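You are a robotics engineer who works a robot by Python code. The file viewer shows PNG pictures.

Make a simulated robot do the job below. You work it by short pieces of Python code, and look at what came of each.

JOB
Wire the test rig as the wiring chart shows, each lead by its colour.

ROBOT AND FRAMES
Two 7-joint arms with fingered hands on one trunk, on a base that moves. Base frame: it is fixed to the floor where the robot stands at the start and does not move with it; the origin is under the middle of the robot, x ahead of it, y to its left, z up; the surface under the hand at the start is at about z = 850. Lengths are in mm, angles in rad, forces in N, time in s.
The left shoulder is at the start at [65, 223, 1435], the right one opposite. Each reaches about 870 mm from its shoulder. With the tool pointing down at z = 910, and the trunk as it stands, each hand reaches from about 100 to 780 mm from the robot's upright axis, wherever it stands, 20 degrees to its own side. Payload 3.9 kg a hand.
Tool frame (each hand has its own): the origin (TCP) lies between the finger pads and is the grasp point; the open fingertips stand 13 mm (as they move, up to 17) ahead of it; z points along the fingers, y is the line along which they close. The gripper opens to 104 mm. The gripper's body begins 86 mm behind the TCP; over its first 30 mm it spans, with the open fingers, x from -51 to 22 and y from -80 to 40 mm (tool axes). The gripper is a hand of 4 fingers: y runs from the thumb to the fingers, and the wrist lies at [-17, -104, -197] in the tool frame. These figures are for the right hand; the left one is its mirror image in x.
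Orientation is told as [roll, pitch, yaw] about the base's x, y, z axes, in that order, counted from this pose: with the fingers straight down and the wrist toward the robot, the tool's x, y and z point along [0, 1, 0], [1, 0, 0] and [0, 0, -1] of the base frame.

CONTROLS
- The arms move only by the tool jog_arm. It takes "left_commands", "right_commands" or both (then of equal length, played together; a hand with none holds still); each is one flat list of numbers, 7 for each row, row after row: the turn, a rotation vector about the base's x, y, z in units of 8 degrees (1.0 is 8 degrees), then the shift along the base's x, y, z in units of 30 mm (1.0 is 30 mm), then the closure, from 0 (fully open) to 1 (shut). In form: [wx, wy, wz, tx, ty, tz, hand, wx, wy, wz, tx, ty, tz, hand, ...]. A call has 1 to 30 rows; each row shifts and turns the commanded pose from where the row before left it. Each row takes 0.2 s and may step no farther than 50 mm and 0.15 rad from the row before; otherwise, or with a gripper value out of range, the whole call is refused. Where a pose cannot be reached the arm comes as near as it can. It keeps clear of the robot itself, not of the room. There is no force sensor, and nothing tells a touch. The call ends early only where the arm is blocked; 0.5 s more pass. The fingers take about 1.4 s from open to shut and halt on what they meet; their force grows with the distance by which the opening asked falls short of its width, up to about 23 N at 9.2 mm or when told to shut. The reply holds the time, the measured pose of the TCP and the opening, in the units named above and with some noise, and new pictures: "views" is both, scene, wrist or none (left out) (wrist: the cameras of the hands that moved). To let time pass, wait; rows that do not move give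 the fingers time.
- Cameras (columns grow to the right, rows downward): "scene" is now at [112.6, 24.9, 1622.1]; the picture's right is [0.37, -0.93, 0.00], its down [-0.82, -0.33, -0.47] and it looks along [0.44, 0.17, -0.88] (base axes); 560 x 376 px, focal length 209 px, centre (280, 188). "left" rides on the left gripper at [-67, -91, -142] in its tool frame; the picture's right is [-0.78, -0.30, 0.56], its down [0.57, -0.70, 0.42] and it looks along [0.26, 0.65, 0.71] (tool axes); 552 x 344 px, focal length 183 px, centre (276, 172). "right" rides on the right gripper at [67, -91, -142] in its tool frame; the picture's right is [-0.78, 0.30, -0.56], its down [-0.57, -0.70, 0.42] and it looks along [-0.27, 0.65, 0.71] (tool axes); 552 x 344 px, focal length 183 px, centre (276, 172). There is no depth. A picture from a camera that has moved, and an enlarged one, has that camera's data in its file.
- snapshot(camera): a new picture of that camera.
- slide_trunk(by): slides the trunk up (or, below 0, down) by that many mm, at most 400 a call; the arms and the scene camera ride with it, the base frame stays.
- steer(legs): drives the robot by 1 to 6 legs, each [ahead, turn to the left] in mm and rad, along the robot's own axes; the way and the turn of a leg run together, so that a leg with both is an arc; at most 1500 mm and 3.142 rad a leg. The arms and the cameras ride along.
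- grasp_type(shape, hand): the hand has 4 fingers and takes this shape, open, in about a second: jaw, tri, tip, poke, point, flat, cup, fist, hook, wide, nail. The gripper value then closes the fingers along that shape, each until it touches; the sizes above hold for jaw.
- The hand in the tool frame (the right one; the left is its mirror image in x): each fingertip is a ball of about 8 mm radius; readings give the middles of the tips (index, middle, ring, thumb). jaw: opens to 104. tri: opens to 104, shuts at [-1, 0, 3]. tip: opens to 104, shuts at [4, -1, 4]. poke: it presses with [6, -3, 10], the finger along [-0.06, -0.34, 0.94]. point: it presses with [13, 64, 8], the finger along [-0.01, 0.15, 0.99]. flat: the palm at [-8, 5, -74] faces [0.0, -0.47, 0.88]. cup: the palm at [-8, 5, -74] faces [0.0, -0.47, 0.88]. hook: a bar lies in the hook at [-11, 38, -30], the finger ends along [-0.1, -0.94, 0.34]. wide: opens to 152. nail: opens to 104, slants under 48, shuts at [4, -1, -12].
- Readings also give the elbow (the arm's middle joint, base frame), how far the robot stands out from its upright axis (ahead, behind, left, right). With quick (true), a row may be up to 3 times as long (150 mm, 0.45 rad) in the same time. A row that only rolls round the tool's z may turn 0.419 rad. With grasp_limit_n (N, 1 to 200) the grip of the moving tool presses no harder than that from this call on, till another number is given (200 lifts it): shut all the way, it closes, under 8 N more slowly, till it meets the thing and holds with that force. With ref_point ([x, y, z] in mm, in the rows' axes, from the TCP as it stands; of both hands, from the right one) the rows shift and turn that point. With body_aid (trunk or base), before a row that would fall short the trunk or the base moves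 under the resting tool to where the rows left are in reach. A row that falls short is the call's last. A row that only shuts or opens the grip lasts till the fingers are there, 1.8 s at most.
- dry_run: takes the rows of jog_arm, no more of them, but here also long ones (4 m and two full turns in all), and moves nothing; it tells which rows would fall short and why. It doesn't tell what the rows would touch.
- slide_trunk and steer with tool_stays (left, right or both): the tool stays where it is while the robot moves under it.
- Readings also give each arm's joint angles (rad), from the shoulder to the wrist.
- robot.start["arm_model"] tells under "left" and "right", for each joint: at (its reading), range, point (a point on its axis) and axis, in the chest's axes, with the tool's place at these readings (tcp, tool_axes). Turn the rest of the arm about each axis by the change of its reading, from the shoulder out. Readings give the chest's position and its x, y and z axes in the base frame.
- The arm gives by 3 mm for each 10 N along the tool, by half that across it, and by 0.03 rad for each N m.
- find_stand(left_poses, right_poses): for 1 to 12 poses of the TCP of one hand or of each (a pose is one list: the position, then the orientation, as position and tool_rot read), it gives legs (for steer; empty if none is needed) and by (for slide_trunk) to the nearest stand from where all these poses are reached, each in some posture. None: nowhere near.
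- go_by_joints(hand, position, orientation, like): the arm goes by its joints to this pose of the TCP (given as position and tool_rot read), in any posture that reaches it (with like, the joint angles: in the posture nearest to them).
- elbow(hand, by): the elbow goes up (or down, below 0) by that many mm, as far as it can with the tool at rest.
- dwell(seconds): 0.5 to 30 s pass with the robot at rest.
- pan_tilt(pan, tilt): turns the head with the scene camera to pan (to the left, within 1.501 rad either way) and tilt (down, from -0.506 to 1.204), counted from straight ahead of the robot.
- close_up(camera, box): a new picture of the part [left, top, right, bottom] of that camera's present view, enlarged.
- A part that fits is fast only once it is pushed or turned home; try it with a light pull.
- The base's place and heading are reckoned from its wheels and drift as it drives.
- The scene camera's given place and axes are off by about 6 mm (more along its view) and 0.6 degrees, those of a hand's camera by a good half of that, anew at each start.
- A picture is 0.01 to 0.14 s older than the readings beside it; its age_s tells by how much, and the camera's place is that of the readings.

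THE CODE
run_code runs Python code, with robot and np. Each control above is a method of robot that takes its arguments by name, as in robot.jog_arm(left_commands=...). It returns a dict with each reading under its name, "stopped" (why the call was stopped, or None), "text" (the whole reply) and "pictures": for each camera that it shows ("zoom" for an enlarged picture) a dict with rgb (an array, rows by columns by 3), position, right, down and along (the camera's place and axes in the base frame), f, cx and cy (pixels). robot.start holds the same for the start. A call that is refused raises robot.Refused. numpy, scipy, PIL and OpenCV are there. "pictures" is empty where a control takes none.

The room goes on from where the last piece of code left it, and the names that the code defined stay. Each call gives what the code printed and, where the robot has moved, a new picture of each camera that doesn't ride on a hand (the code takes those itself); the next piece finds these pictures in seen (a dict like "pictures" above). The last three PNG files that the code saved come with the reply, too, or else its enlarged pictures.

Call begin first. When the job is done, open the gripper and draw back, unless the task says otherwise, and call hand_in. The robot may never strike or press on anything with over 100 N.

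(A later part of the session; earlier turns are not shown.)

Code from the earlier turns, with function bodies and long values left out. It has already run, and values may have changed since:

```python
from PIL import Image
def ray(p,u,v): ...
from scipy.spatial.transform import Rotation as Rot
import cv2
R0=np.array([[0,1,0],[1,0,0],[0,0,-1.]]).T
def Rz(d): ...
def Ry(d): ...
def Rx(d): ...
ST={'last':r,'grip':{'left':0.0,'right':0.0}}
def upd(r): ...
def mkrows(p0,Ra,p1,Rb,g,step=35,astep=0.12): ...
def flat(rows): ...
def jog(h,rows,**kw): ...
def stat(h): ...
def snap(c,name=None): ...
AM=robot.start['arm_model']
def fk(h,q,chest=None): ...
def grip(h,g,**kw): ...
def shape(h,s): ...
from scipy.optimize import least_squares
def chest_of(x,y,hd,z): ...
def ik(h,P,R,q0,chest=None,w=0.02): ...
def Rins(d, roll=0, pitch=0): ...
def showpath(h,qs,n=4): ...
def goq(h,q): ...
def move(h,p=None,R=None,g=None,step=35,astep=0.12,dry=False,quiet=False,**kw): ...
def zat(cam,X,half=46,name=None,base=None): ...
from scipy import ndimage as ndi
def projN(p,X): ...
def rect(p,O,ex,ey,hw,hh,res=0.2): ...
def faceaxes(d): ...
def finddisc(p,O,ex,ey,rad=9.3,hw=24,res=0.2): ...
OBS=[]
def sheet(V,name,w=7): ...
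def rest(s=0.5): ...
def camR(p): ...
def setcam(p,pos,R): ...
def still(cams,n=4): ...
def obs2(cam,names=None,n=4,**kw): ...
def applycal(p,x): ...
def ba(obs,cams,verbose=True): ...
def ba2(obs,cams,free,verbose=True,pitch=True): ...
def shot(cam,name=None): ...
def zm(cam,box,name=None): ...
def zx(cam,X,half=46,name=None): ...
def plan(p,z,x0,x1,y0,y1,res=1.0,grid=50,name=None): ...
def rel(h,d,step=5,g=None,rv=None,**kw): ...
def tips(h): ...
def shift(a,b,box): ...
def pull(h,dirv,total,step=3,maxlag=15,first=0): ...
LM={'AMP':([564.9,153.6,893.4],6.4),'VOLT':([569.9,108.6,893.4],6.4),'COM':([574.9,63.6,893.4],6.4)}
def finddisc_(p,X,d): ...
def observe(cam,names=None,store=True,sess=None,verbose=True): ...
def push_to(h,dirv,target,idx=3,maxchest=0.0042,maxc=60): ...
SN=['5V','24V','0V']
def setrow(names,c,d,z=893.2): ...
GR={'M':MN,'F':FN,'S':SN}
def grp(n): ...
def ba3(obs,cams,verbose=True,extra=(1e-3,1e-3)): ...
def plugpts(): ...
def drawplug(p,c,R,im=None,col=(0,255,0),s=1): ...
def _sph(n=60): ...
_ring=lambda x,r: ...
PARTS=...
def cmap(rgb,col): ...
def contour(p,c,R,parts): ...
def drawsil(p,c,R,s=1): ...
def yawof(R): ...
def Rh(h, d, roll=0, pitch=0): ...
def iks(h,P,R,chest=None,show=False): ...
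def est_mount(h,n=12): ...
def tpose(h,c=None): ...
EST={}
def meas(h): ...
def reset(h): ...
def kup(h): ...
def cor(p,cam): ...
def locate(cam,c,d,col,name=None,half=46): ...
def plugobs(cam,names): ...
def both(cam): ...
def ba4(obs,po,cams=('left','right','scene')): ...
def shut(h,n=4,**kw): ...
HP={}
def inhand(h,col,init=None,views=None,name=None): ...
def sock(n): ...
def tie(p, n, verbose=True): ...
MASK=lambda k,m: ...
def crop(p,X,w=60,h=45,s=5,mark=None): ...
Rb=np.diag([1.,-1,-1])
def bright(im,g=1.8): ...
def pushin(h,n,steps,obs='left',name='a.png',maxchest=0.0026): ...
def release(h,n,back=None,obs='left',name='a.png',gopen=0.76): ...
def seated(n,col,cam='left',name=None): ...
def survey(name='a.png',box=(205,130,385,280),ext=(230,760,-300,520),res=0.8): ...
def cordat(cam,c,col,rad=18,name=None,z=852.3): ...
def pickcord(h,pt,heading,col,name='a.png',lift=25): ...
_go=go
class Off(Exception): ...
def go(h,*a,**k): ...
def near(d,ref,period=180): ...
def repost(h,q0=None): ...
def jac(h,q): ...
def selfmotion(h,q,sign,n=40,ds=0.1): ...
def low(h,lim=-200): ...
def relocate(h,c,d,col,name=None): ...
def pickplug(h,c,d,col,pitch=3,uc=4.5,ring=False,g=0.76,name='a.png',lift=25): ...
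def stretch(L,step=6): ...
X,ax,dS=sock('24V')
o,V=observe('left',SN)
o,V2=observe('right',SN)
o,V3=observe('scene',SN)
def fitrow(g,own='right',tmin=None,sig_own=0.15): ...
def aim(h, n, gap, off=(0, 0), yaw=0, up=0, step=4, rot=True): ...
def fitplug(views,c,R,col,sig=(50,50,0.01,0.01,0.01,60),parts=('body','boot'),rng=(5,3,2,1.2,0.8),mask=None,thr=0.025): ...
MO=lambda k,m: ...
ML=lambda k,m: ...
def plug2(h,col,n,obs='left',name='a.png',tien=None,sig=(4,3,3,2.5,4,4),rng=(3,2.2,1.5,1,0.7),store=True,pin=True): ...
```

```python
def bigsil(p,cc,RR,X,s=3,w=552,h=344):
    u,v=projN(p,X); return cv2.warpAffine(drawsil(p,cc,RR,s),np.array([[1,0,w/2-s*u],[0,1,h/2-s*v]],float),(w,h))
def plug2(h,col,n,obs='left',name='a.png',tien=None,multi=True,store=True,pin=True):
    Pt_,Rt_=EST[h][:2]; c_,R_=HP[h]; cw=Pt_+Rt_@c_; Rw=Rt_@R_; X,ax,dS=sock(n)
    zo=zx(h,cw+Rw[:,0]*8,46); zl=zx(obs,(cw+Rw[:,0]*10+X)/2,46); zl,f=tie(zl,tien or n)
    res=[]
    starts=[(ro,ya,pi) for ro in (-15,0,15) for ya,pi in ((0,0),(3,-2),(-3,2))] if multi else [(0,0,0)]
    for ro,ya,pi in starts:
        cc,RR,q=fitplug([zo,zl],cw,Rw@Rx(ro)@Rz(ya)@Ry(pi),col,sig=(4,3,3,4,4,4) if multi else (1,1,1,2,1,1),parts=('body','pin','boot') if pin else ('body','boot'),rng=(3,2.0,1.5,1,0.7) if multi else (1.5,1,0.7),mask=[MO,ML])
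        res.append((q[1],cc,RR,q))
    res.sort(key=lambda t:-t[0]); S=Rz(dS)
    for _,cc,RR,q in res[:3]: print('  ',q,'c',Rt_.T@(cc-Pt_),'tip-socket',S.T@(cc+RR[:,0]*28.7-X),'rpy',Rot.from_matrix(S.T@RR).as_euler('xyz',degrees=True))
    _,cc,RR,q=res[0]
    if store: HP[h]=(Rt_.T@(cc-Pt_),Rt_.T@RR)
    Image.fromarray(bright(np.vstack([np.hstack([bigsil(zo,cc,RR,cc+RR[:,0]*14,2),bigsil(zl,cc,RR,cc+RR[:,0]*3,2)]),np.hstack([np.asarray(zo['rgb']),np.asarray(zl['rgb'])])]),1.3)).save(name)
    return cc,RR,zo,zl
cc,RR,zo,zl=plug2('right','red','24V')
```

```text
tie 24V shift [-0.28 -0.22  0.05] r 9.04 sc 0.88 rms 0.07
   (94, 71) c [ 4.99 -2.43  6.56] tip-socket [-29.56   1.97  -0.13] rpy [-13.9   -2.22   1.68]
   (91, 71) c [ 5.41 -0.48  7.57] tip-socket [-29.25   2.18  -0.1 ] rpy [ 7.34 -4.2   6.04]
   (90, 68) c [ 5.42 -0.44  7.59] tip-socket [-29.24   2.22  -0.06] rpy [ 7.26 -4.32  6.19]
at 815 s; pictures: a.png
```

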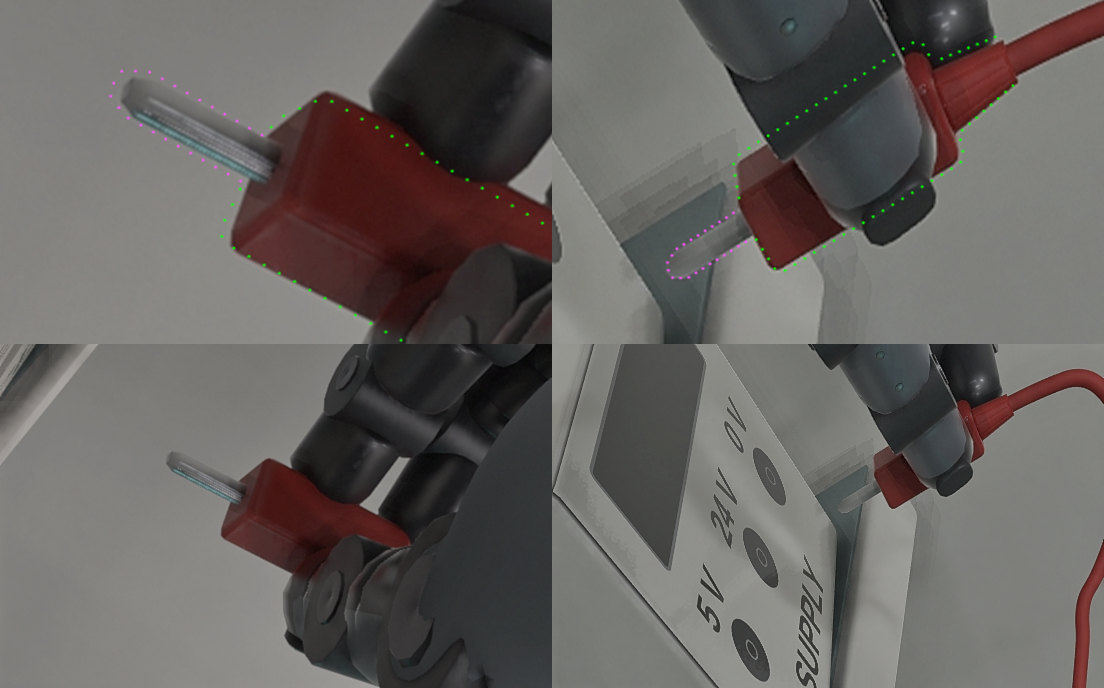

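```python
S=Rz(dS); Pt_,Rt_=EST['right'][:2]
RRw=S@Rot.from_euler('xyz',[7.3,-4.2,5.5],degrees=True).as_matrix(); tipw=X+S@np.array([-29.25,2.15,-0.1])
HP['right']=(Rt_.T@(tipw-RRw[:,0]*28.7-Pt_),Rt_.T@RRw)
aim('right','24V',12,up=2.5,yaw=1.5)
cc,RR,zo,zl=plug2('right','red','24V',multi=False)
aim('right','24V',3,up=2.5,yaw=1.5,rot=False)
def closeview(n,obs='left',name='b.png',h='right',tien=None):
    X,ax,dS=sock(n); zl=zx(obs,X-ax*10,46); zl,f=tie(zl,tien or n)
    Pt_,Rt_=EST[h][:2]; cw=Pt_+Rt_@HP[h][0]; Rw=Rt_@HP[h][1]; s=5
    a=bright(crop(zl,X-ax*8,55,40,s),1.4); u0,v0=projN(zl,X-ax*8); b=a.copy()
    Pm=lambda u:tuple(int(round(t)) for t in ((u-[u0,v0])*s+[55*s,40*s]))
    for k,m,u,nn in contour(zl,cw,Rw,PARTS): cv2.circle(b,Pm(u),1,(0,255,0) if k!='pin' else (255,60,255),-1)
    cv2.line(b,Pm(projN(zl,X-ax*0.4)),Pm(projN(zl,X-ax*25)),(255,255,0),1)
    Image.fromarray(np.hstack([a,b])).save(name)
closeview('24V')
```

```text
hand vs socket rpy [ 0.03 -4.37 -4.2 ]
 tie 24V shift [-0.34 -0.26  0.05] r 9.03 sc 0.88 rms 0.06
   (83, 50) c [ 5.12 -0.93  6.53] tip-socket [-11.83  -0.03   1.13] rpy [ 5.2  -1.66  0.81]
 hand vs socket rpy [ 0.11 -4.25 -4.09]
 tie 24V shift [-0.35 -0.29  0.1 ] r 9.04 sc 0.83 rms 0.07
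at 818 s; pictures: scene, a.png, b.png
```

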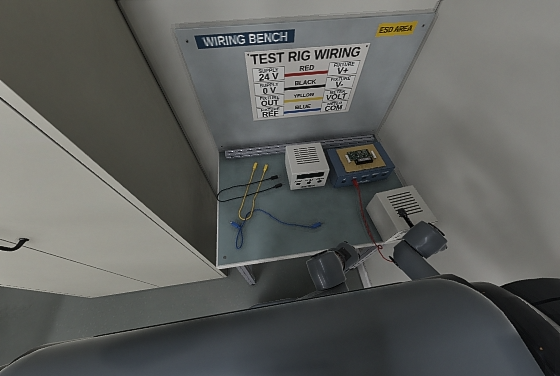

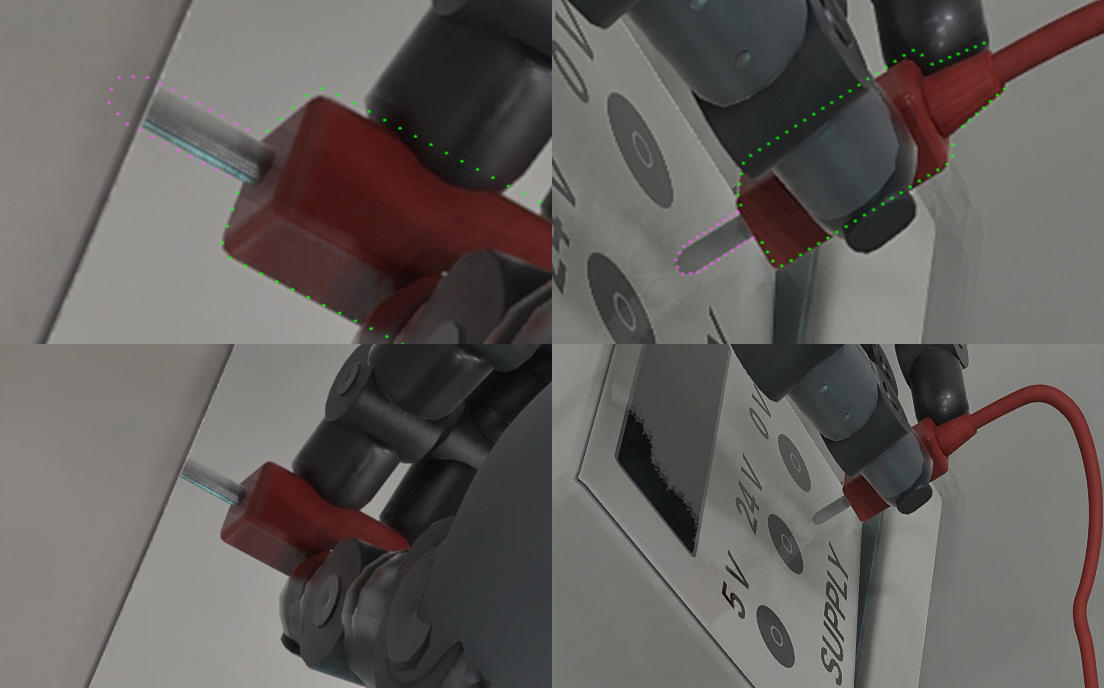

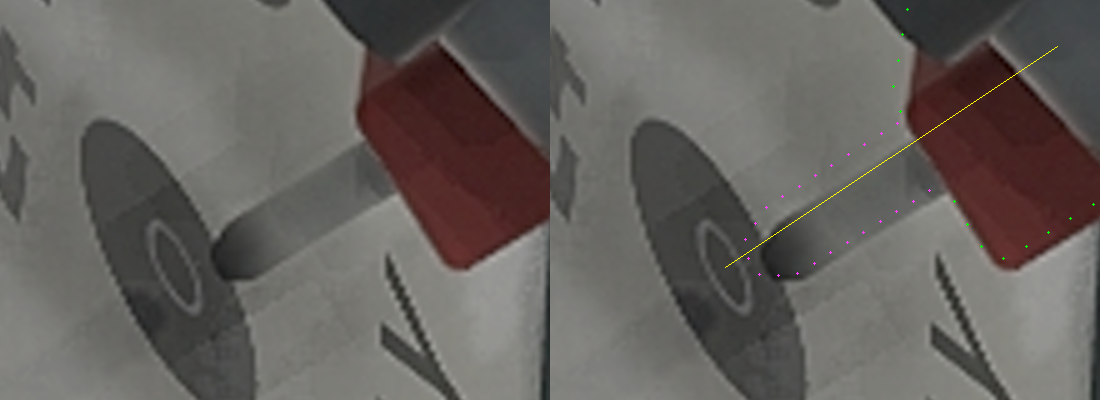

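```python
def nudge(h,n,along=0,left=0,up=0):
    X,ax,dS=sock(n); go(h,EST[h][0]+Rz(dS)@np.array([along,left,up]),step=1.5,update=False)
nudge('right','24V',2.0,0,0.9); closeview('24V')
```

```text
tie 24V shift [-0.33 -0.28  0.11] r 9.06 sc 0.83 rms 0.08
at 819 s; pictures: scene, b.png
```

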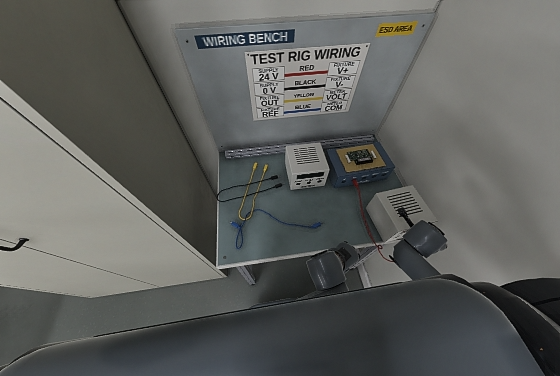

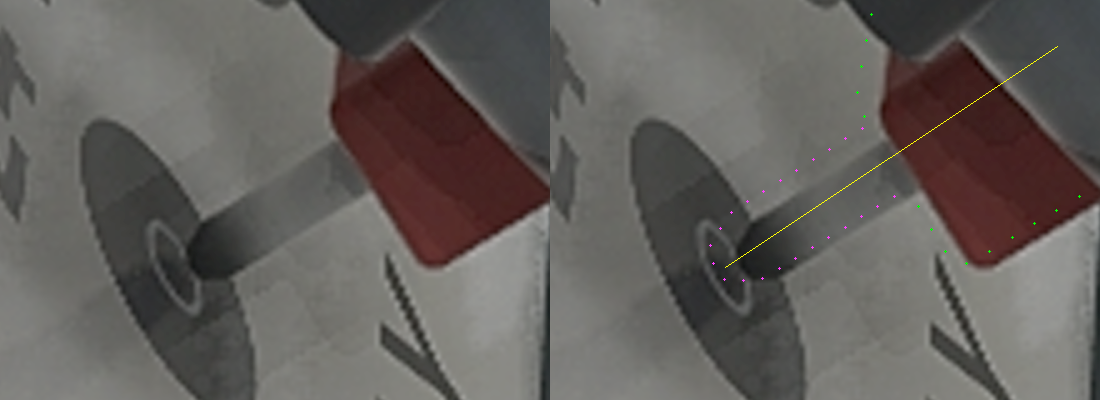

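```python
import inspect
nudge('right','24V',0,0,0.3)
pushin('right','24V',[2,2,2,2,2,2])
```

```text
cmd depth 1.2 lag [-0.2  -0.32 -0.87] rot [0.   0.01 0.05] chest 0.0001 [[8.3, 9.3], [-11.2, 10.8], [-0.7, -12.8]]
cmd depth 3.2 lag [-1.07 -1.36 -0.72] rot [0.03 0.09 0.13] chest 0.0002 [[8.3, 9.3], [-11.4, 10.9], [-0.7, -12.8]]
cmd depth 5.2 lag [-1.42  0.01  0.03] rot [0.02 0.1  0.14] chest 0.0006 [[8.3, 9.3], [-10.4, 10.2], [0.3, -12.0]]
cmd depth 7.2 lag [-1.19 -0.52  0.29] rot [0.04 0.08 0.3 ] chest 0.0005 [[8.3, 9.3], [-10.4, 10.2], [0.3, -12.0]]
cmd depth 9.2 lag [-2.61 -0.23 -0.04] rot [0.03 0.06 0.22] chest 0.0007 [[8.3, 9.3], [-10.4, 10.2], [0.3, -12.0]]
cmd depth 11.2 lag [-3.51 -0.89  0.25] rot [-0.04  0.24  0.1 ] chest 0.001 [[8.3, 9.3], [-10.4, 10.2], [0.3, -12.0]]
at 827 s; pictures: scene, a.png
```

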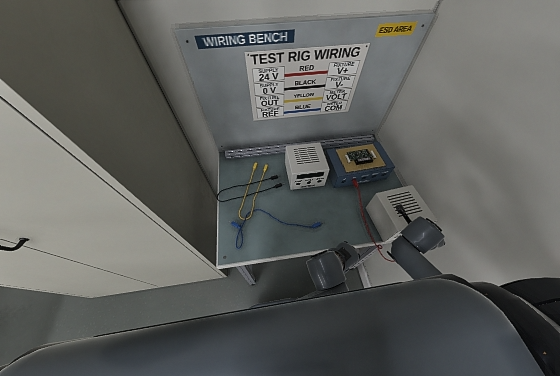

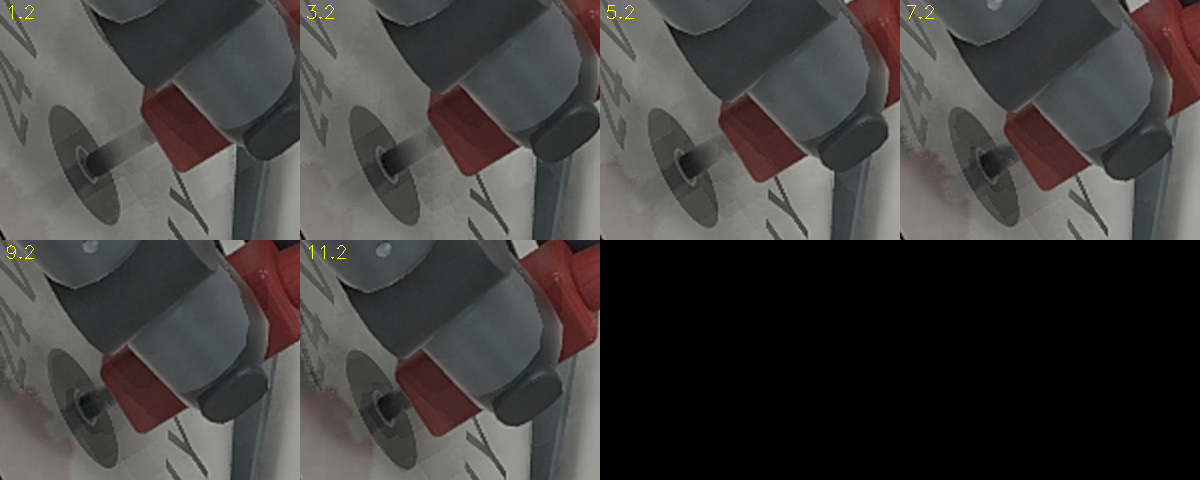

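```python
pushin('right','24V',[2,2,1.5,1.5])
```

```text
cmd depth 13.2 lag [-3.85 -0.58  0.1 ] rot [-0.08 -0.05 -0.03] chest 0.0014 [[8.3, 9.3], [-10.4, 10.2], [0.3, -12.0]]
cmd depth 15.2 lag [-5.72 -0.79  0.19] rot [-0.05  0.11 -0.11] chest 0.0019 [[8.3, 9.3], [-10.4, 10.2], [-0.6, -12.7]]
cmd depth 16.7 lag [-5.63 -1.85  0.06] rot [-0.11  0.13 -0.1 ] chest 0.0021 [[8.3, 9.3], [-10.4, 10.2], [-0.6, -12.7]]
cmd depth 18.2 lag [-3.99 -0.59  1.25] rot [-0.01  0.03 -0.07] chest 0.0015 [[8.3, 9.3], [-10.4, 10.2], [-0.3, -11.8]]
at 832 s; pictures: scene, a.png
```

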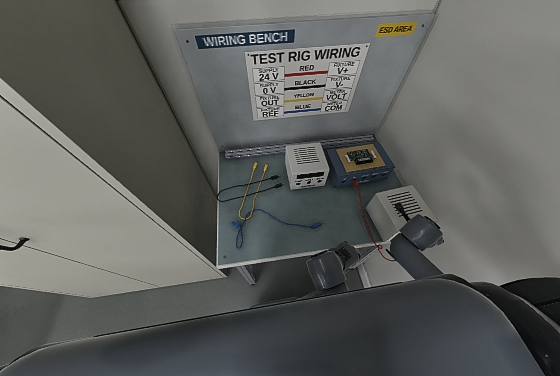

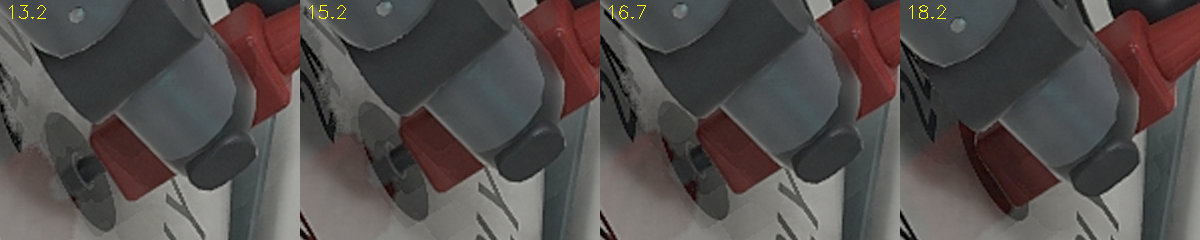

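```python
pushin('right','24V',[1.2,1.2],name='b.png')
release('right','24V',back=5.0)
_=seated('24V','red',name='c.png')
```

```text
cmd depth 19.4 lag [-5.2  -0.18  1.01] rot [-0.1   0.03 -0.12] chest 0.0018 [[8.3, 9.3], [-10.4, 10.2], [-0.3, -11.8]]
cmd depth 20.6 lag [-5.89 -0.93  0.73] rot [-0.09  0.11 -0.08] chest 0.002 [[8.3, 9.3], [-10.4, 10.2], [-0.3, -11.8]]
unloaded chest 0.001 [-1.51 -1.63 -0.09]
pull chest 0.0007 [-0.59 -1.18  0.05]
grip 0.76 w 23.7 [[9.2, 20.1, 4.0], [-11.1, 19.8, 2.9], [-29.1, -6.8, -53.7], [-0.1, -21.1, 2.6]]
24V red tie 0V shoulder-socket [ 1.52 -0.58 -0.36] rpy [39.44  0.81 -2.1 ] (60, 55)
at 843 s; pictures: scene, b.png, a.png, c.png
```

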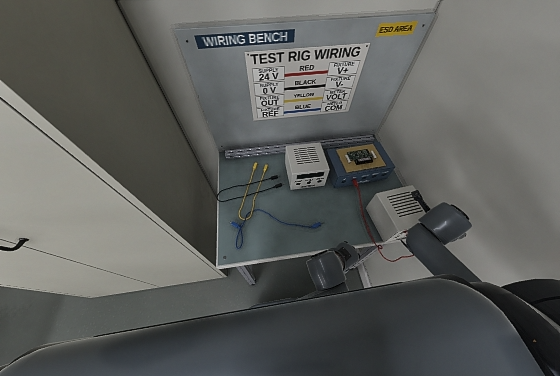

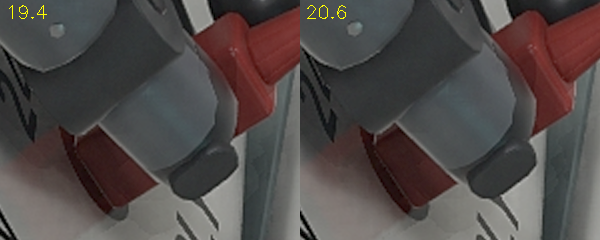

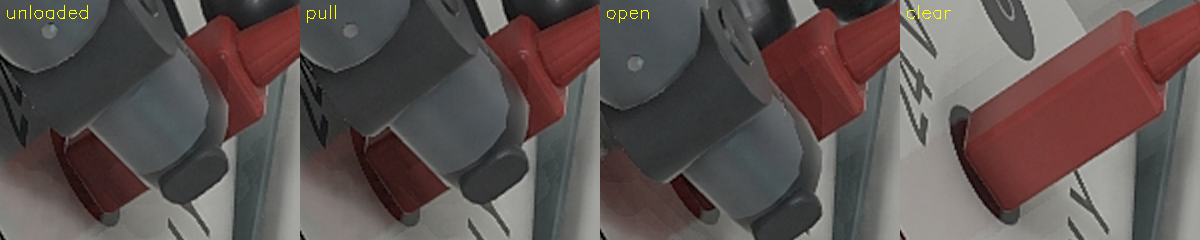

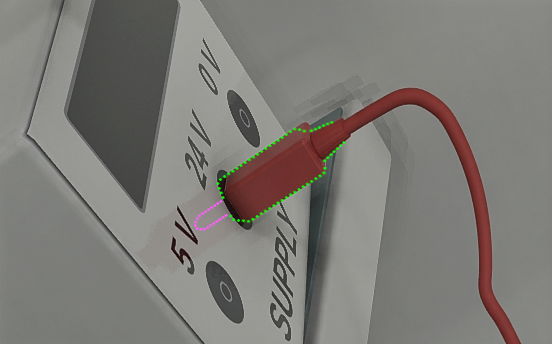

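```python
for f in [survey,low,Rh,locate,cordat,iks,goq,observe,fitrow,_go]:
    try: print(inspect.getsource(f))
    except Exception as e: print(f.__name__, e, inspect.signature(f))
print(EST['right'][0],EST['left'][0]); stat()
```

```text
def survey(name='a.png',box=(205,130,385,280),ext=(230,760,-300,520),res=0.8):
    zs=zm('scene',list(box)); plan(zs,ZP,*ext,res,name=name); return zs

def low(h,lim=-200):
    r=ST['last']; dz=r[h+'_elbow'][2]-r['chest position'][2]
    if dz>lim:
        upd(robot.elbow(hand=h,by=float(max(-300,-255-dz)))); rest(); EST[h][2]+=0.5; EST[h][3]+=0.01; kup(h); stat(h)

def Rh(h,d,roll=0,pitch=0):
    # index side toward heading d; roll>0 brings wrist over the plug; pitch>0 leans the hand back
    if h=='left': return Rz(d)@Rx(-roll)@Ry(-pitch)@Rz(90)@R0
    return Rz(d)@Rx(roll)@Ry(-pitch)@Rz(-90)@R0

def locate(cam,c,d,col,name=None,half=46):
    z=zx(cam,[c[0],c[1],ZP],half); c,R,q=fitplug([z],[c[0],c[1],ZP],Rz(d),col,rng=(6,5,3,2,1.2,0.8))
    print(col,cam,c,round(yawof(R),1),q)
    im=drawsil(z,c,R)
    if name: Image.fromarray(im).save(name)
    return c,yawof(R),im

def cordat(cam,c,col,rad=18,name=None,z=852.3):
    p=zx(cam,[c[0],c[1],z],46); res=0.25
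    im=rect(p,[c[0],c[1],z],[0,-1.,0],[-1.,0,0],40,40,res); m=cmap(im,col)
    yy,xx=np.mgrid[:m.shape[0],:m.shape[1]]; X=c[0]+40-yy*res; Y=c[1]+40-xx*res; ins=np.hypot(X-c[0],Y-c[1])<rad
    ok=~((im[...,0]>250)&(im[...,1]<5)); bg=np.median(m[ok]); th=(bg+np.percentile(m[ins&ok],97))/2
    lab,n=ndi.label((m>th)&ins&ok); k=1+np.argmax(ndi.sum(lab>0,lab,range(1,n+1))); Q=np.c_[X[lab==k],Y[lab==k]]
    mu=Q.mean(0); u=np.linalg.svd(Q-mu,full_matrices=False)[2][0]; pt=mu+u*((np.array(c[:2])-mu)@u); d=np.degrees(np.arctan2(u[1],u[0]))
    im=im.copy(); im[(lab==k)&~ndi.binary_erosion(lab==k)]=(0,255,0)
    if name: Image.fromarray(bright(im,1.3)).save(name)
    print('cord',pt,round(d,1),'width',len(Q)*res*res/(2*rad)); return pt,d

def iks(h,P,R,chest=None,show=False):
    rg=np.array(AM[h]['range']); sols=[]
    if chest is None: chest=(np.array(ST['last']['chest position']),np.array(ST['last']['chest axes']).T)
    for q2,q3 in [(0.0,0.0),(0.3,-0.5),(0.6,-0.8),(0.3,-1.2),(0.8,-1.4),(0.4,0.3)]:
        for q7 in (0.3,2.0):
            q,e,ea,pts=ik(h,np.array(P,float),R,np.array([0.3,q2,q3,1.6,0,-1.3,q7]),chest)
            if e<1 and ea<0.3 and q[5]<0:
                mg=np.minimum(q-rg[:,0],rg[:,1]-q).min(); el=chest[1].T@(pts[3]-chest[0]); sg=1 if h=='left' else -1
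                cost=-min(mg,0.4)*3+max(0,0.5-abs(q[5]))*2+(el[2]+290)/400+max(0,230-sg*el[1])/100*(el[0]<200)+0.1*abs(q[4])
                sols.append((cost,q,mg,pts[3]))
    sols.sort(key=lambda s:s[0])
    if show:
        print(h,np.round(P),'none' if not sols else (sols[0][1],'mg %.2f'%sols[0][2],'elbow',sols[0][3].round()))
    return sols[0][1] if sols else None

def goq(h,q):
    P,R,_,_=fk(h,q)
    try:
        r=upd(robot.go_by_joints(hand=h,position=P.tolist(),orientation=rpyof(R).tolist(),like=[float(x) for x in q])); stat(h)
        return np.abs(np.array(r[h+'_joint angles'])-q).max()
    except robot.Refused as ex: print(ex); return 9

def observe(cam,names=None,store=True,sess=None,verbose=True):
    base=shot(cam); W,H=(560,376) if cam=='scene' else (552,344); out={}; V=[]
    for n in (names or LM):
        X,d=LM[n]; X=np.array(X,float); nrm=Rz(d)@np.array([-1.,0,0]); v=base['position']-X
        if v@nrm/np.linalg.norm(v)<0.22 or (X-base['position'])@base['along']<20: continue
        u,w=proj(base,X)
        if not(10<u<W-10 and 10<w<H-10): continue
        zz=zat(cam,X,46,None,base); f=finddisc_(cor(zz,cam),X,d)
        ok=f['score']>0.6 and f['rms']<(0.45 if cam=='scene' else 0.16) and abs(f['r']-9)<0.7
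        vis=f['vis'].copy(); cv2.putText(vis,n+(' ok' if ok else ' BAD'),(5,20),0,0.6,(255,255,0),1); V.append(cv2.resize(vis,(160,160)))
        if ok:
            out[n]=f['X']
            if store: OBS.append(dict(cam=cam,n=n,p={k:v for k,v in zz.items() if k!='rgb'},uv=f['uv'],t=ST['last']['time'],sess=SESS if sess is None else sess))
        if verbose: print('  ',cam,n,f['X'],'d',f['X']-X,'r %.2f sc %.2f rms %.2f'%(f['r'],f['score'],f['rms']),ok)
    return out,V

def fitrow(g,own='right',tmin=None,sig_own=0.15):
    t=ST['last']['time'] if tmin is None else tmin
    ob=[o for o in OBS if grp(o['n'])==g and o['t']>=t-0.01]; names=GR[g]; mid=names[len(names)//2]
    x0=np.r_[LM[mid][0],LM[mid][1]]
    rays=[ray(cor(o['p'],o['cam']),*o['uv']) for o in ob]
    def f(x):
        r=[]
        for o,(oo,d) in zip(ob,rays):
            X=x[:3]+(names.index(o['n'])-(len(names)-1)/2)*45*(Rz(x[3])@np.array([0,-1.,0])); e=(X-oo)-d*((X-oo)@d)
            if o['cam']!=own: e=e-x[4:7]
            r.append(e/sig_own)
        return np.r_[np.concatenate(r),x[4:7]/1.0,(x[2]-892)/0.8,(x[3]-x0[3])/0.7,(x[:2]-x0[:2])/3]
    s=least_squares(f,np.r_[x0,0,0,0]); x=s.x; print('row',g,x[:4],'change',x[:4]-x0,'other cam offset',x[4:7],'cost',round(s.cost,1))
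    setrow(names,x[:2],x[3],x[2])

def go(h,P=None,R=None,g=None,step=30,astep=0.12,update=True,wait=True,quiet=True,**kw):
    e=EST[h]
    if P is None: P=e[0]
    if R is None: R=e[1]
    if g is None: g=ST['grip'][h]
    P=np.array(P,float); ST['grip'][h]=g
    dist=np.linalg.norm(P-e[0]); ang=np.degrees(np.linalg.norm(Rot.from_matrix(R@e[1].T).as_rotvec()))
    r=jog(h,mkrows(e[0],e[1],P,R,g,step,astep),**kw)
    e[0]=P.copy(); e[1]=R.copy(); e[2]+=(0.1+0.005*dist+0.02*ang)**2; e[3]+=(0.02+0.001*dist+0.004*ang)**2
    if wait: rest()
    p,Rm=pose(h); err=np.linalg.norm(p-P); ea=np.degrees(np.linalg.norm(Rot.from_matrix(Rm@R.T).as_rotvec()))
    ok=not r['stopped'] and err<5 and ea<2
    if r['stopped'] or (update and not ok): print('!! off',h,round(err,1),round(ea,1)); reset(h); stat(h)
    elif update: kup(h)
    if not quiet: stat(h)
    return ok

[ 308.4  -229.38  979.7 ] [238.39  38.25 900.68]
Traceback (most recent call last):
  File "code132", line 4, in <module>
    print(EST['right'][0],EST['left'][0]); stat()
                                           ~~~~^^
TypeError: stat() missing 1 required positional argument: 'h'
at 843 s; pictures: none, as the robot has not moved
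```

```python
go('left',[240,60,1000],step=25,wait=False)
go('left',[400,440,1060],Rz(-25)@R0,step=35); low('left')
go('right',[320,-229,1060],step=25,wait=False)
go('right',[400,-200,1070],Rz(-10)@R0,step=30); low('right')
stat('left');stat('right')
zs=survey()
```

```text
right t 854.1 pos [401.3, -197.4, 1068.9] rpy [ 0.11 -0.23 -9.91] w 22.9 elbow [-17.5, -90.1, 1151.2] q [-0.393, 0.344, 0.449, 2.253, 0.485, -1.337, 0.063] out [509.0, 235.0, 445.0, 541.0] chest z 1403.8
left t 854.1 pos [402.1, 439.1, 1060.3] rpy [ -0.23   0.   -25.32] w 16.6 elbow [-2.9, 618.1, 1151.6] q [-0.08, 0.574, -0.422, 2.321, 0.426, -1.297, 0.15] out [509.0, 235.0, 445.0, 541.0] chest z 1403.8
right t 854.1 pos [401.3, -197.4, 1068.9] rpy [ 0.11 -0.23 -9.91] w 22.9 elbow [-17.5, -90.1, 1151.2] q [-0.393, 0.344, 0.449, 2.253, 0.485, -1.337, 0.063] out [509.0, 235.0, 445.0, 541.0] chest z 1403.8
at 854 s; pictures: scene, a.png
```

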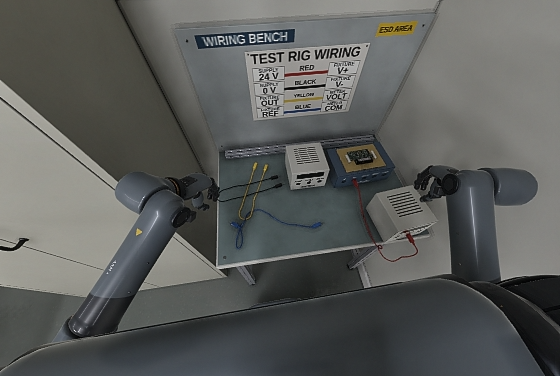

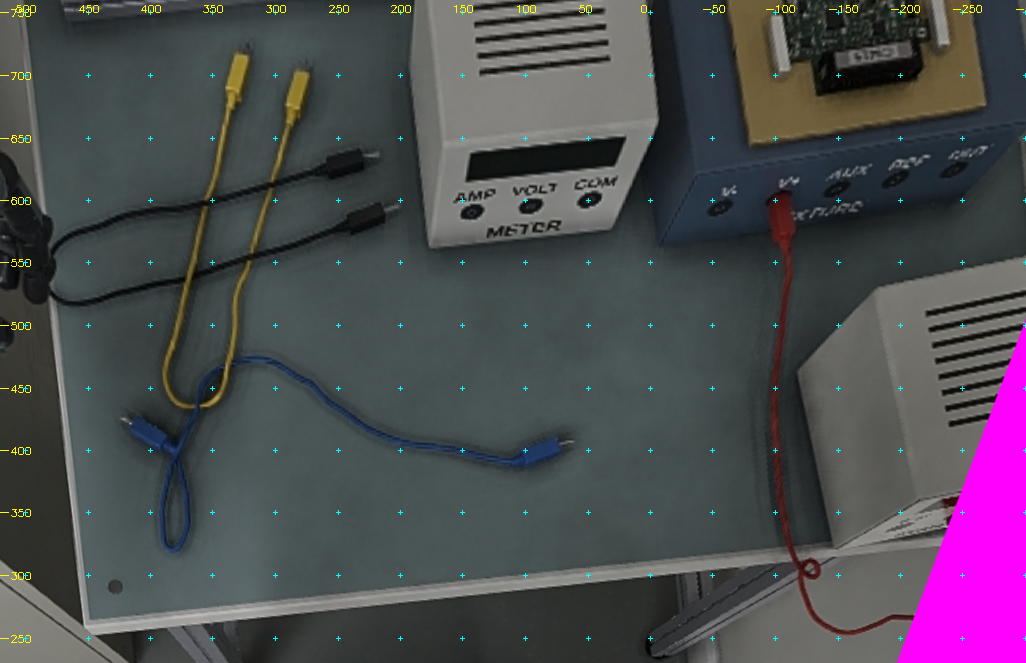

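```python
cp=np.array(ST['last']['chest position']); ca=np.array(ST['last']['chest axes']).T
print(cp, np.array(AM['right']['range']).round(2).tolist())
iks('right',[411,400,863],Rh('right',55,0,3),show=True)
for up in (0,150,300):
  for ro in (0,-30,-60):
    print(up,ro,end=' '); iks('right',[455,370,1430],Rh('right',75,ro),chest=(cp+[0,0,up],ca),show=True)
zs=zm('scene',[220,195,280,255]); Image.fromarray(bright(np.asarray(zs['rgb']),1.4)).save('a.png')
```

```text
[ -30.9  243.4 1403.8] [[-1.15, 2.97], [-0.4, 2.57], [-2.57, 2.57], [0.03, 2.51], [-2.86, 2.86], [-2.01, 2.01], [-3.0, 3.0]]
right [411 400 863] (array([ 0.6 , -0.11, -1.43,  1.01,  0.03, -1.54,  2.22]), 'mg 0.29', 'elbow', array([ 212.,  122., 1168.]))
0 0 right [ 455  370 1430] (array([ 1.85,  0.59, -1.1 ,  1.84,  1.36, -1.98,  1.9 ]), 'mg 0.03', 'elbow', array([ 353.,   41., 1534.]))
0 -30 right [ 455  370 1430] none
0 -60 right [ 455  370 1430] (array([ 0.8 , -0.18, -0.93,  1.76, -1.18, -1.77,  0.91]), 'mg 0.22', 'elbow', array([ 254.,  154., 1213.]))
150 0 right [ 455  370 1430] (array([ 1.46,  0.49, -1.17,  1.98,  0.98, -1.98,  1.99]), 'mg 0.03', 'elbow', array([ 373.,   36., 1561.]))
150 -30 right [ 455  370 1430] (array([ 0.54, -0.25, -0.91,  1.75, -0.94, -1.87,  1.  ]), 'mg 0.14', 'elbow', array([ 196.,  154., 1323.]))
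150 -60 right [ 455  370 1430] (array([ 0.48, -0.06, -1.1 ,  1.67, -1.32, -1.68,  1.25]), 'mg 0.33', 'elbow', array([ 198.,   99., 1303.]))
300 0 right [ 455  370 1430] (array([ 0.45, -0.18, -0.83,  1.67, -0.44, -1.89,  1.17]), 'mg 0.12', 'elbow', array([ 187.,  128., 1457.]))
300 -30 right [ 455  370 1430] (array([ 0.48,  0.01, -1.16,  1.64, -0.76, -1.8 ,  1.45]), 'mg 0.21', 'elbow', array([ 202.,   80., 1450.]))
300 -60 right [ 455  370 1430] (array([ 0.44,  0.04, -1.29,  1.38, -1.25, -1.73,  1.67]), 'mg 0.27', 'elbow', array([ 192.,   72., 1444.]))
at 854 s; pictures: a.png
```

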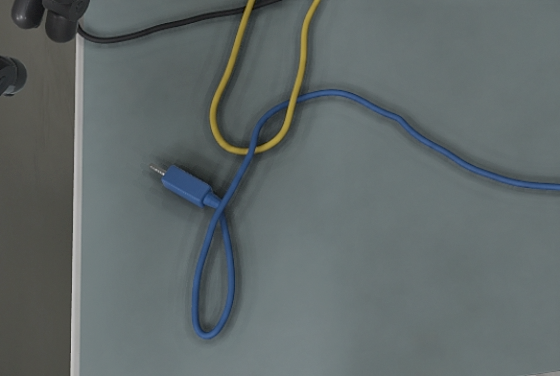

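```python
for up in (0,150,300):
  for ro in (0,-30,-60):
    print(up,ro,end=' '); iks('left',[470,370,1430],Rh('left',250,ro),chest=(cp+[0,0,up],ca),show=True)
iks('left',[440,20,863],Rh('left',180),show=True)
grip('left',0.76)
go('left',[411,402,915],Rh('left',235),step=25); stat('left')
c,d,im=locate('left',(413,403),55,'blue','a.png')
```

```text
0 0 left [ 470  370 1430] (array([ 1.18,  0.86, -0.44,  2.14,  1.26, -1.81,  0.8 ]), 'mg 0.19', 'elbow', array([ 257.,  654., 1390.]))
0 -30 left [ 470  370 1430] (array([ 0.73, -0.01, -0.16,  2.4 ,  0.19, -1.88,  0.16]), 'mg 0.12', 'elbow', array([ 235.,  461., 1205.]))
0 -60 left [ 470  370 1430] none
150 0 left [ 470  370 1430] (array([ 0.71,  0.66, -0.48,  2.28,  0.79, -1.75,  0.66]), 'mg 0.23', 'elbow', array([ 211.,  634., 1402.]))
150 -30 left [ 470  370 1430] (array([ 0.16,  0.08, -0.38,  2.46,  0.09, -1.4 ,  0.09]), 'mg 0.05', 'elbow', array([  89.,  490., 1273.]))
150 -60 left [ 470  370 1430] (array([ 0.03,  0.91, -0.59,  2.3 , -0.9 , -0.45,  1.59]), 'mg 0.21', 'elbow', array([  23.,  693., 1364.]))
300 0 left [ 470  370 1430] (array([ 0.22,  0.15, -0.44,  2.14,  0.17, -1.61,  0.16]), 'mg 0.37', 'elbow', array([ 104.,  508., 1429.]))
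300 -30 left [ 470  370 1430] (array([-0.18,  0.19, -0.48,  2.28,  0.05, -0.87,  0.05]), 'mg 0.23', 'elbow', array([ -18.,  511., 1417.]))
300 -60 left [ 470  370 1430] (array([ 0.36,  1.1 , -1.15,  1.94, -1.51, -0.78,  2.43]), 'mg 0.57', 'elbow', array([  84.,  721., 1567.]))
left [440  20 863] none
grip 0.76 w 24.5 [[-8.7, 20.3, 3.7], [10.6, 20.4, 3.6], [30.3, -6.8, -54.4], [0.0, -21.6, 3.8]]
left t 857.1 pos [412.5, 399.7, 913.7] rpy [  0.11   0.06 -34.89] w 24.8 elbow [11.6, 596.0, 1141.6] q [-0.049, 0.508, -0.62, 1.916, 0.403, -0.92, -0.047] out [515.0, 235.0, 425.0, 541.0] chest z 1403.8
blue left [411.71 399.95 856.  ] 57.7 (58, 53)
at 857 s; pictures: scene, a.png
```

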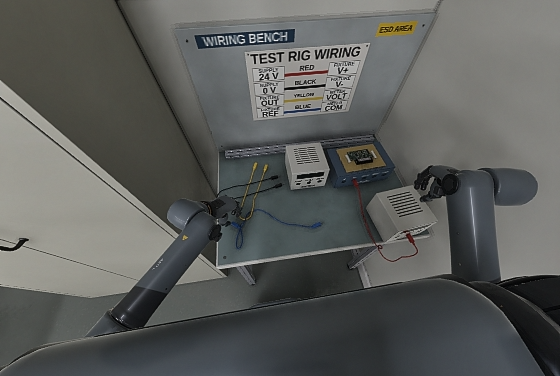

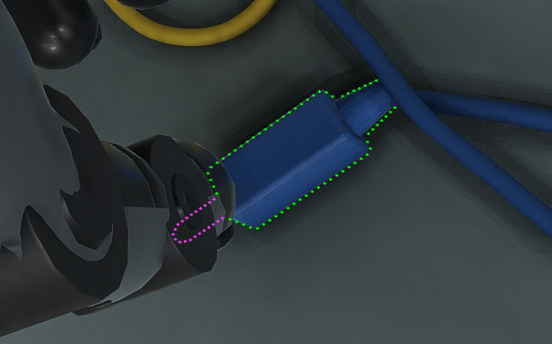

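```python
for P,hd in [((400,100),200),((400,100),220),((400,150),210),((380,60),200),((420,180),220)]:
    print(hd,end=' '); iks('left',[P[0],P[1],863],Rh('left',hd),show=True)
pickplug('left',c,d,'blue',pitch=0,uc=0.5,ring=True,lift=20)
```

```text
200 left [400 100 863] (array([ 0.43,  0.01, -1.11,  1.26,  0.54, -0.79, -0.25]), 'mg 0.41', 'elbow', array([ 150.,  454., 1145.]))
220 left [400 100 863] (array([ 0.45,  0.06, -1.27,  1.28,  0.18, -0.74,  0.44]), 'mg 0.46', 'elbow', array([ 151.,  467., 1145.]))
210 left [400 150 863] (array([ 0.34,  0.15, -1.11,  1.42,  0.39, -0.79, -0.04]), 'mg 0.55', 'elbow', array([ 126.,  495., 1135.]))
200 left [380  60 863] (array([ 0.61,  0.01, -1.38,  1.21,  0.56, -0.67,  0.07]), 'mg 0.41', 'elbow', array([ 188.,  449., 1167.]))
220 left [420 180 863] (array([ 0.3 ,  0.18, -1.06,  1.43,  0.27, -0.78,  0.12]), 'mg 0.58', 'elbow', array([ 116.,  504., 1132.]))
grip 0.76 w 24.8 [[-8.7, 20.3, 3.7], [10.6, 20.4, 3.6], [30.3, -6.8, -54.4], [0.0, -21.6, 3.8]]
refit [412.63 400.64 856.  ] 58.5 (47, 40)
touch [-1.03  0.34  0.66]
  shut 863.3 8.2 [[-8.7, 10.8, 3.3], [11.6, 9.4, 3.6], [-0.3, -12.3, 1.9]]
  shut 864.1 8.0 [[-8.7, 10.8, 3.3], [11.1, 9.8, 2.8], [-0.3, -12.3, 1.9]]
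[[-8.7, 10.8, 3.3], [11.1, 9.8, 2.8], [-0.3, -12.3, 1.9]]
at 866 s; pictures: scene, a.png
```

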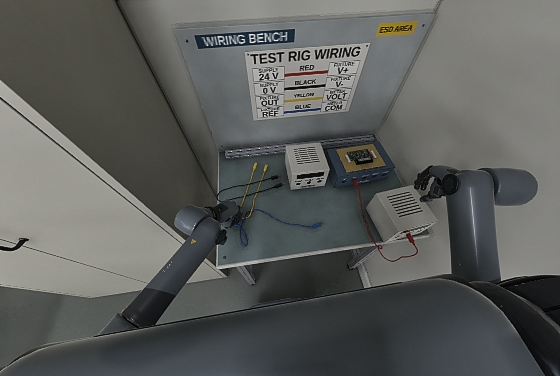

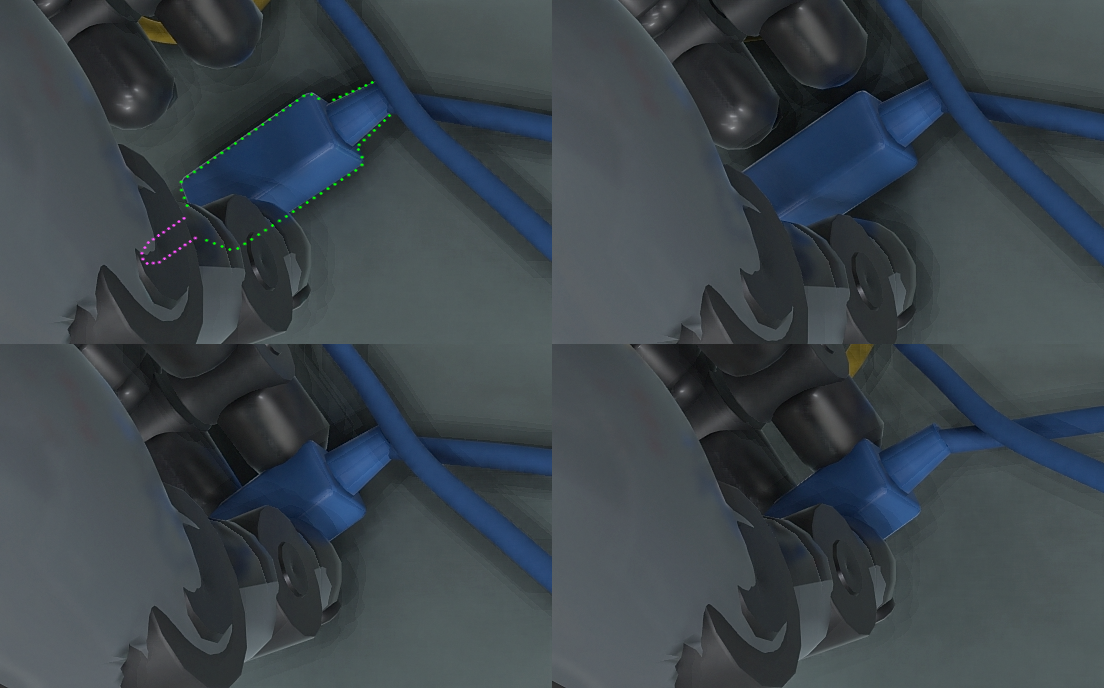

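```python
go('left',[420,410,950],Rh('left',215),step=8,astep=0.05)
z1=zm('scene',[200,165,320,265])
go('left',[440,410,1040],Rh('left',205),step=8,astep=0.05); stat('left')
z2=zm('scene',[200,165,320,265]); z3=shot('left')
sheet([bright(np.asarray(z['rgb']),1.4) for z in (z1,z2)],'a.png',2); Image.fromarray(bright(np.asarray(z3['rgb']),1.3)).save('b.png')
```

```text
left t 871.8 pos [439.3, 411.2, 1038.7] rpy [  0.23   0.29 -64.74] w 7.0 elbow [97.7, 672.1, 1206.0] q [0.284, 0.787, -0.552, 2.047, 1.108, -1.176, -0.459] out [542.0, 235.0, 490.0, 541.0] chest z 1403.8
at 872 s; pictures: scene, a.png, b.png
```

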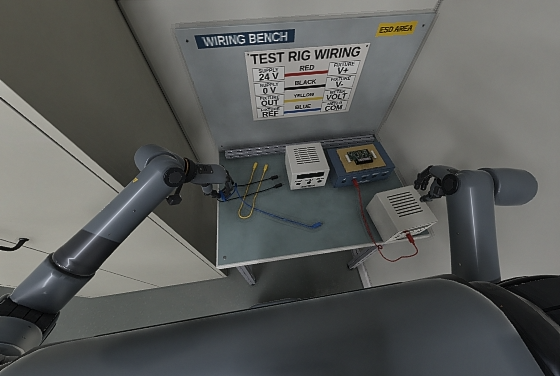

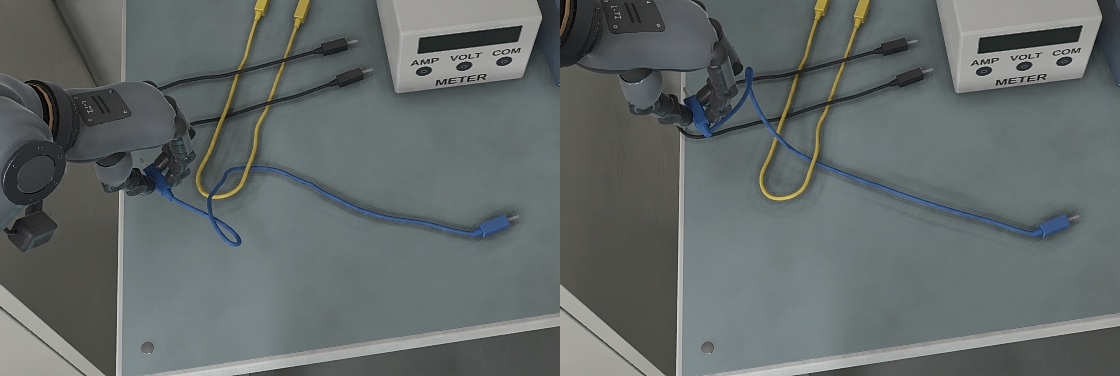

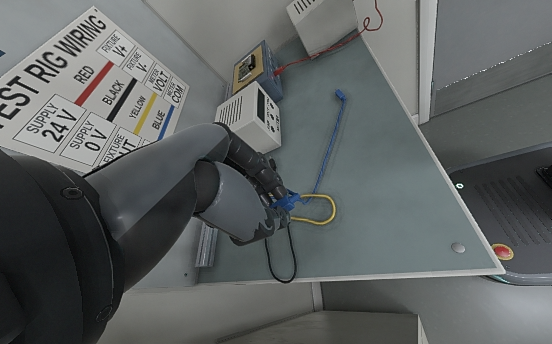

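```python
ims=[]
for k in range(2):
    r=upd(robot.slide_trunk(by=100)); print(r['stopped'],r['chest position']); rest(); reset('left'); reset('right')
    z=zx('scene',[450,300,900],110); ims.append(bright(np.asarray(z['rgb']),1.4))
    z=zx('left',[450,300,870],92); ims.append(cv2.resize(bright(np.asarray(z['rgb']),1.4),(560,376)))
stat('left'); sheet(ims,'a.png',2)
```

```text
None [-29.7, 243.6, 1484.2]
None [-29.9, 243.6, 1484.3]
left t 874.8 pos [440.3, 410.0, 1121.4] rpy [  0.11   0.29 -64.86] w 7.0 elbow [96.1, 668.8, 1289.6] q [0.283, 0.778, -0.543, 2.049, 1.105, -1.189, -0.461] out [542.0, 235.0, 489.0, 541.0] chest z 1484.3
at 875 s; pictures: scene, a.png
```

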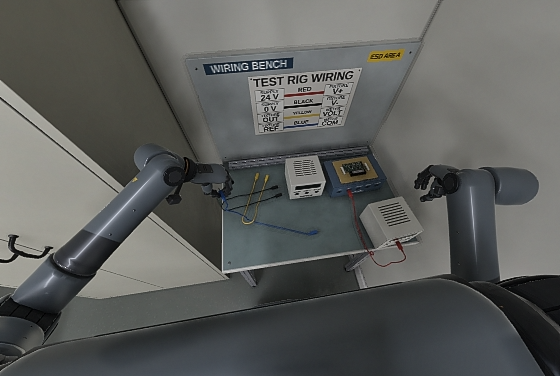

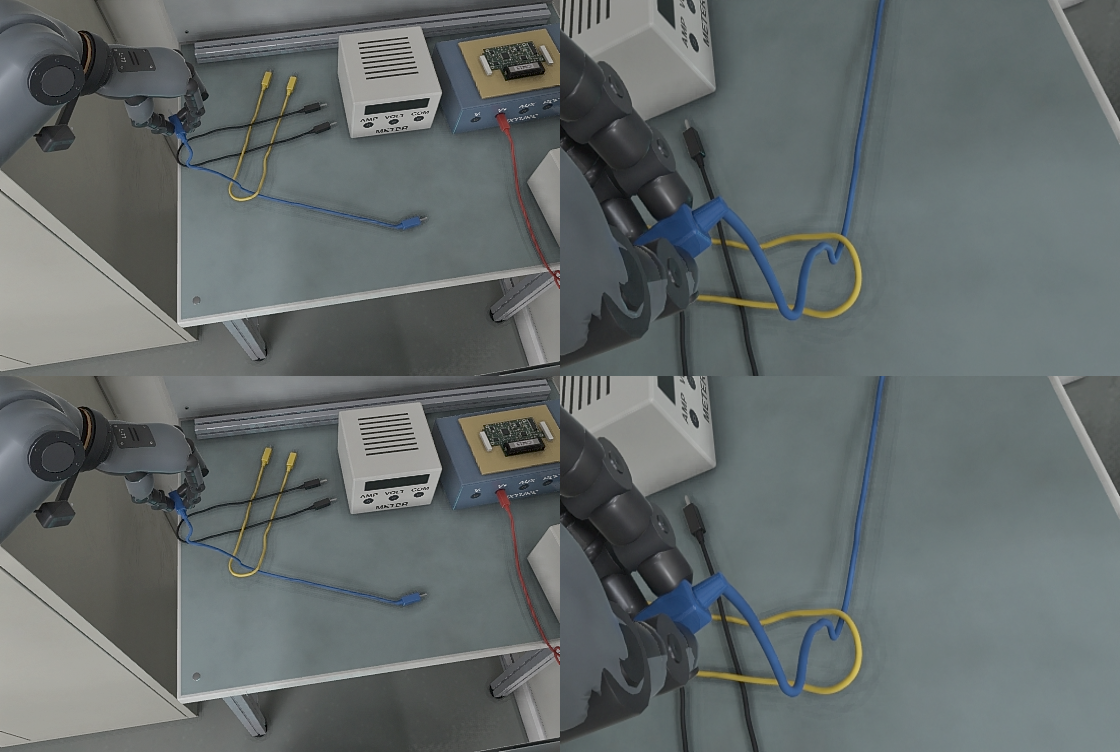

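```python
ims=[]
for P,hd,ro in [([470,400,1210],230,-12),([480,400,1290],245,-22)]:
    go('left',P,Rh('left',hd,ro),step=8,astep=0.04); stat('left')
    z=zx('scene',[450,300,900],110); ims.append(bright(np.asarray(z['rgb']),1.4))
    z=zx('left',[450,300,870],92); ims.append(cv2.resize(bright(np.asarray(z['rgb']),1.4),(560,376)))
sheet(ims,'a.png',2)
```

```text
left t 878.3 pos [468.7, 398.8, 1209.5] rpy [  0.23 -12.15 -40.28] w 7.0 elbow [72.7, 656.0, 1266.9] q [0.182, 0.709, -0.415, 2.25, 0.777, -1.112, 0.021] out [560.0, 235.0, 476.0, 541.0] chest z 1484.3
left t 881.4 pos [480.3, 401.0, 1290.8] rpy [ -0.06 -22.06 -25.04] w 7.0 elbow [73.8, 634.0, 1253.1] q [0.166, 0.614, -0.379, 2.384, 0.457, -1.159, 0.316] out [569.0, 235.0, 453.0, 541.0] chest z 1484.3
at 881 s; pictures: scene, a.png
```

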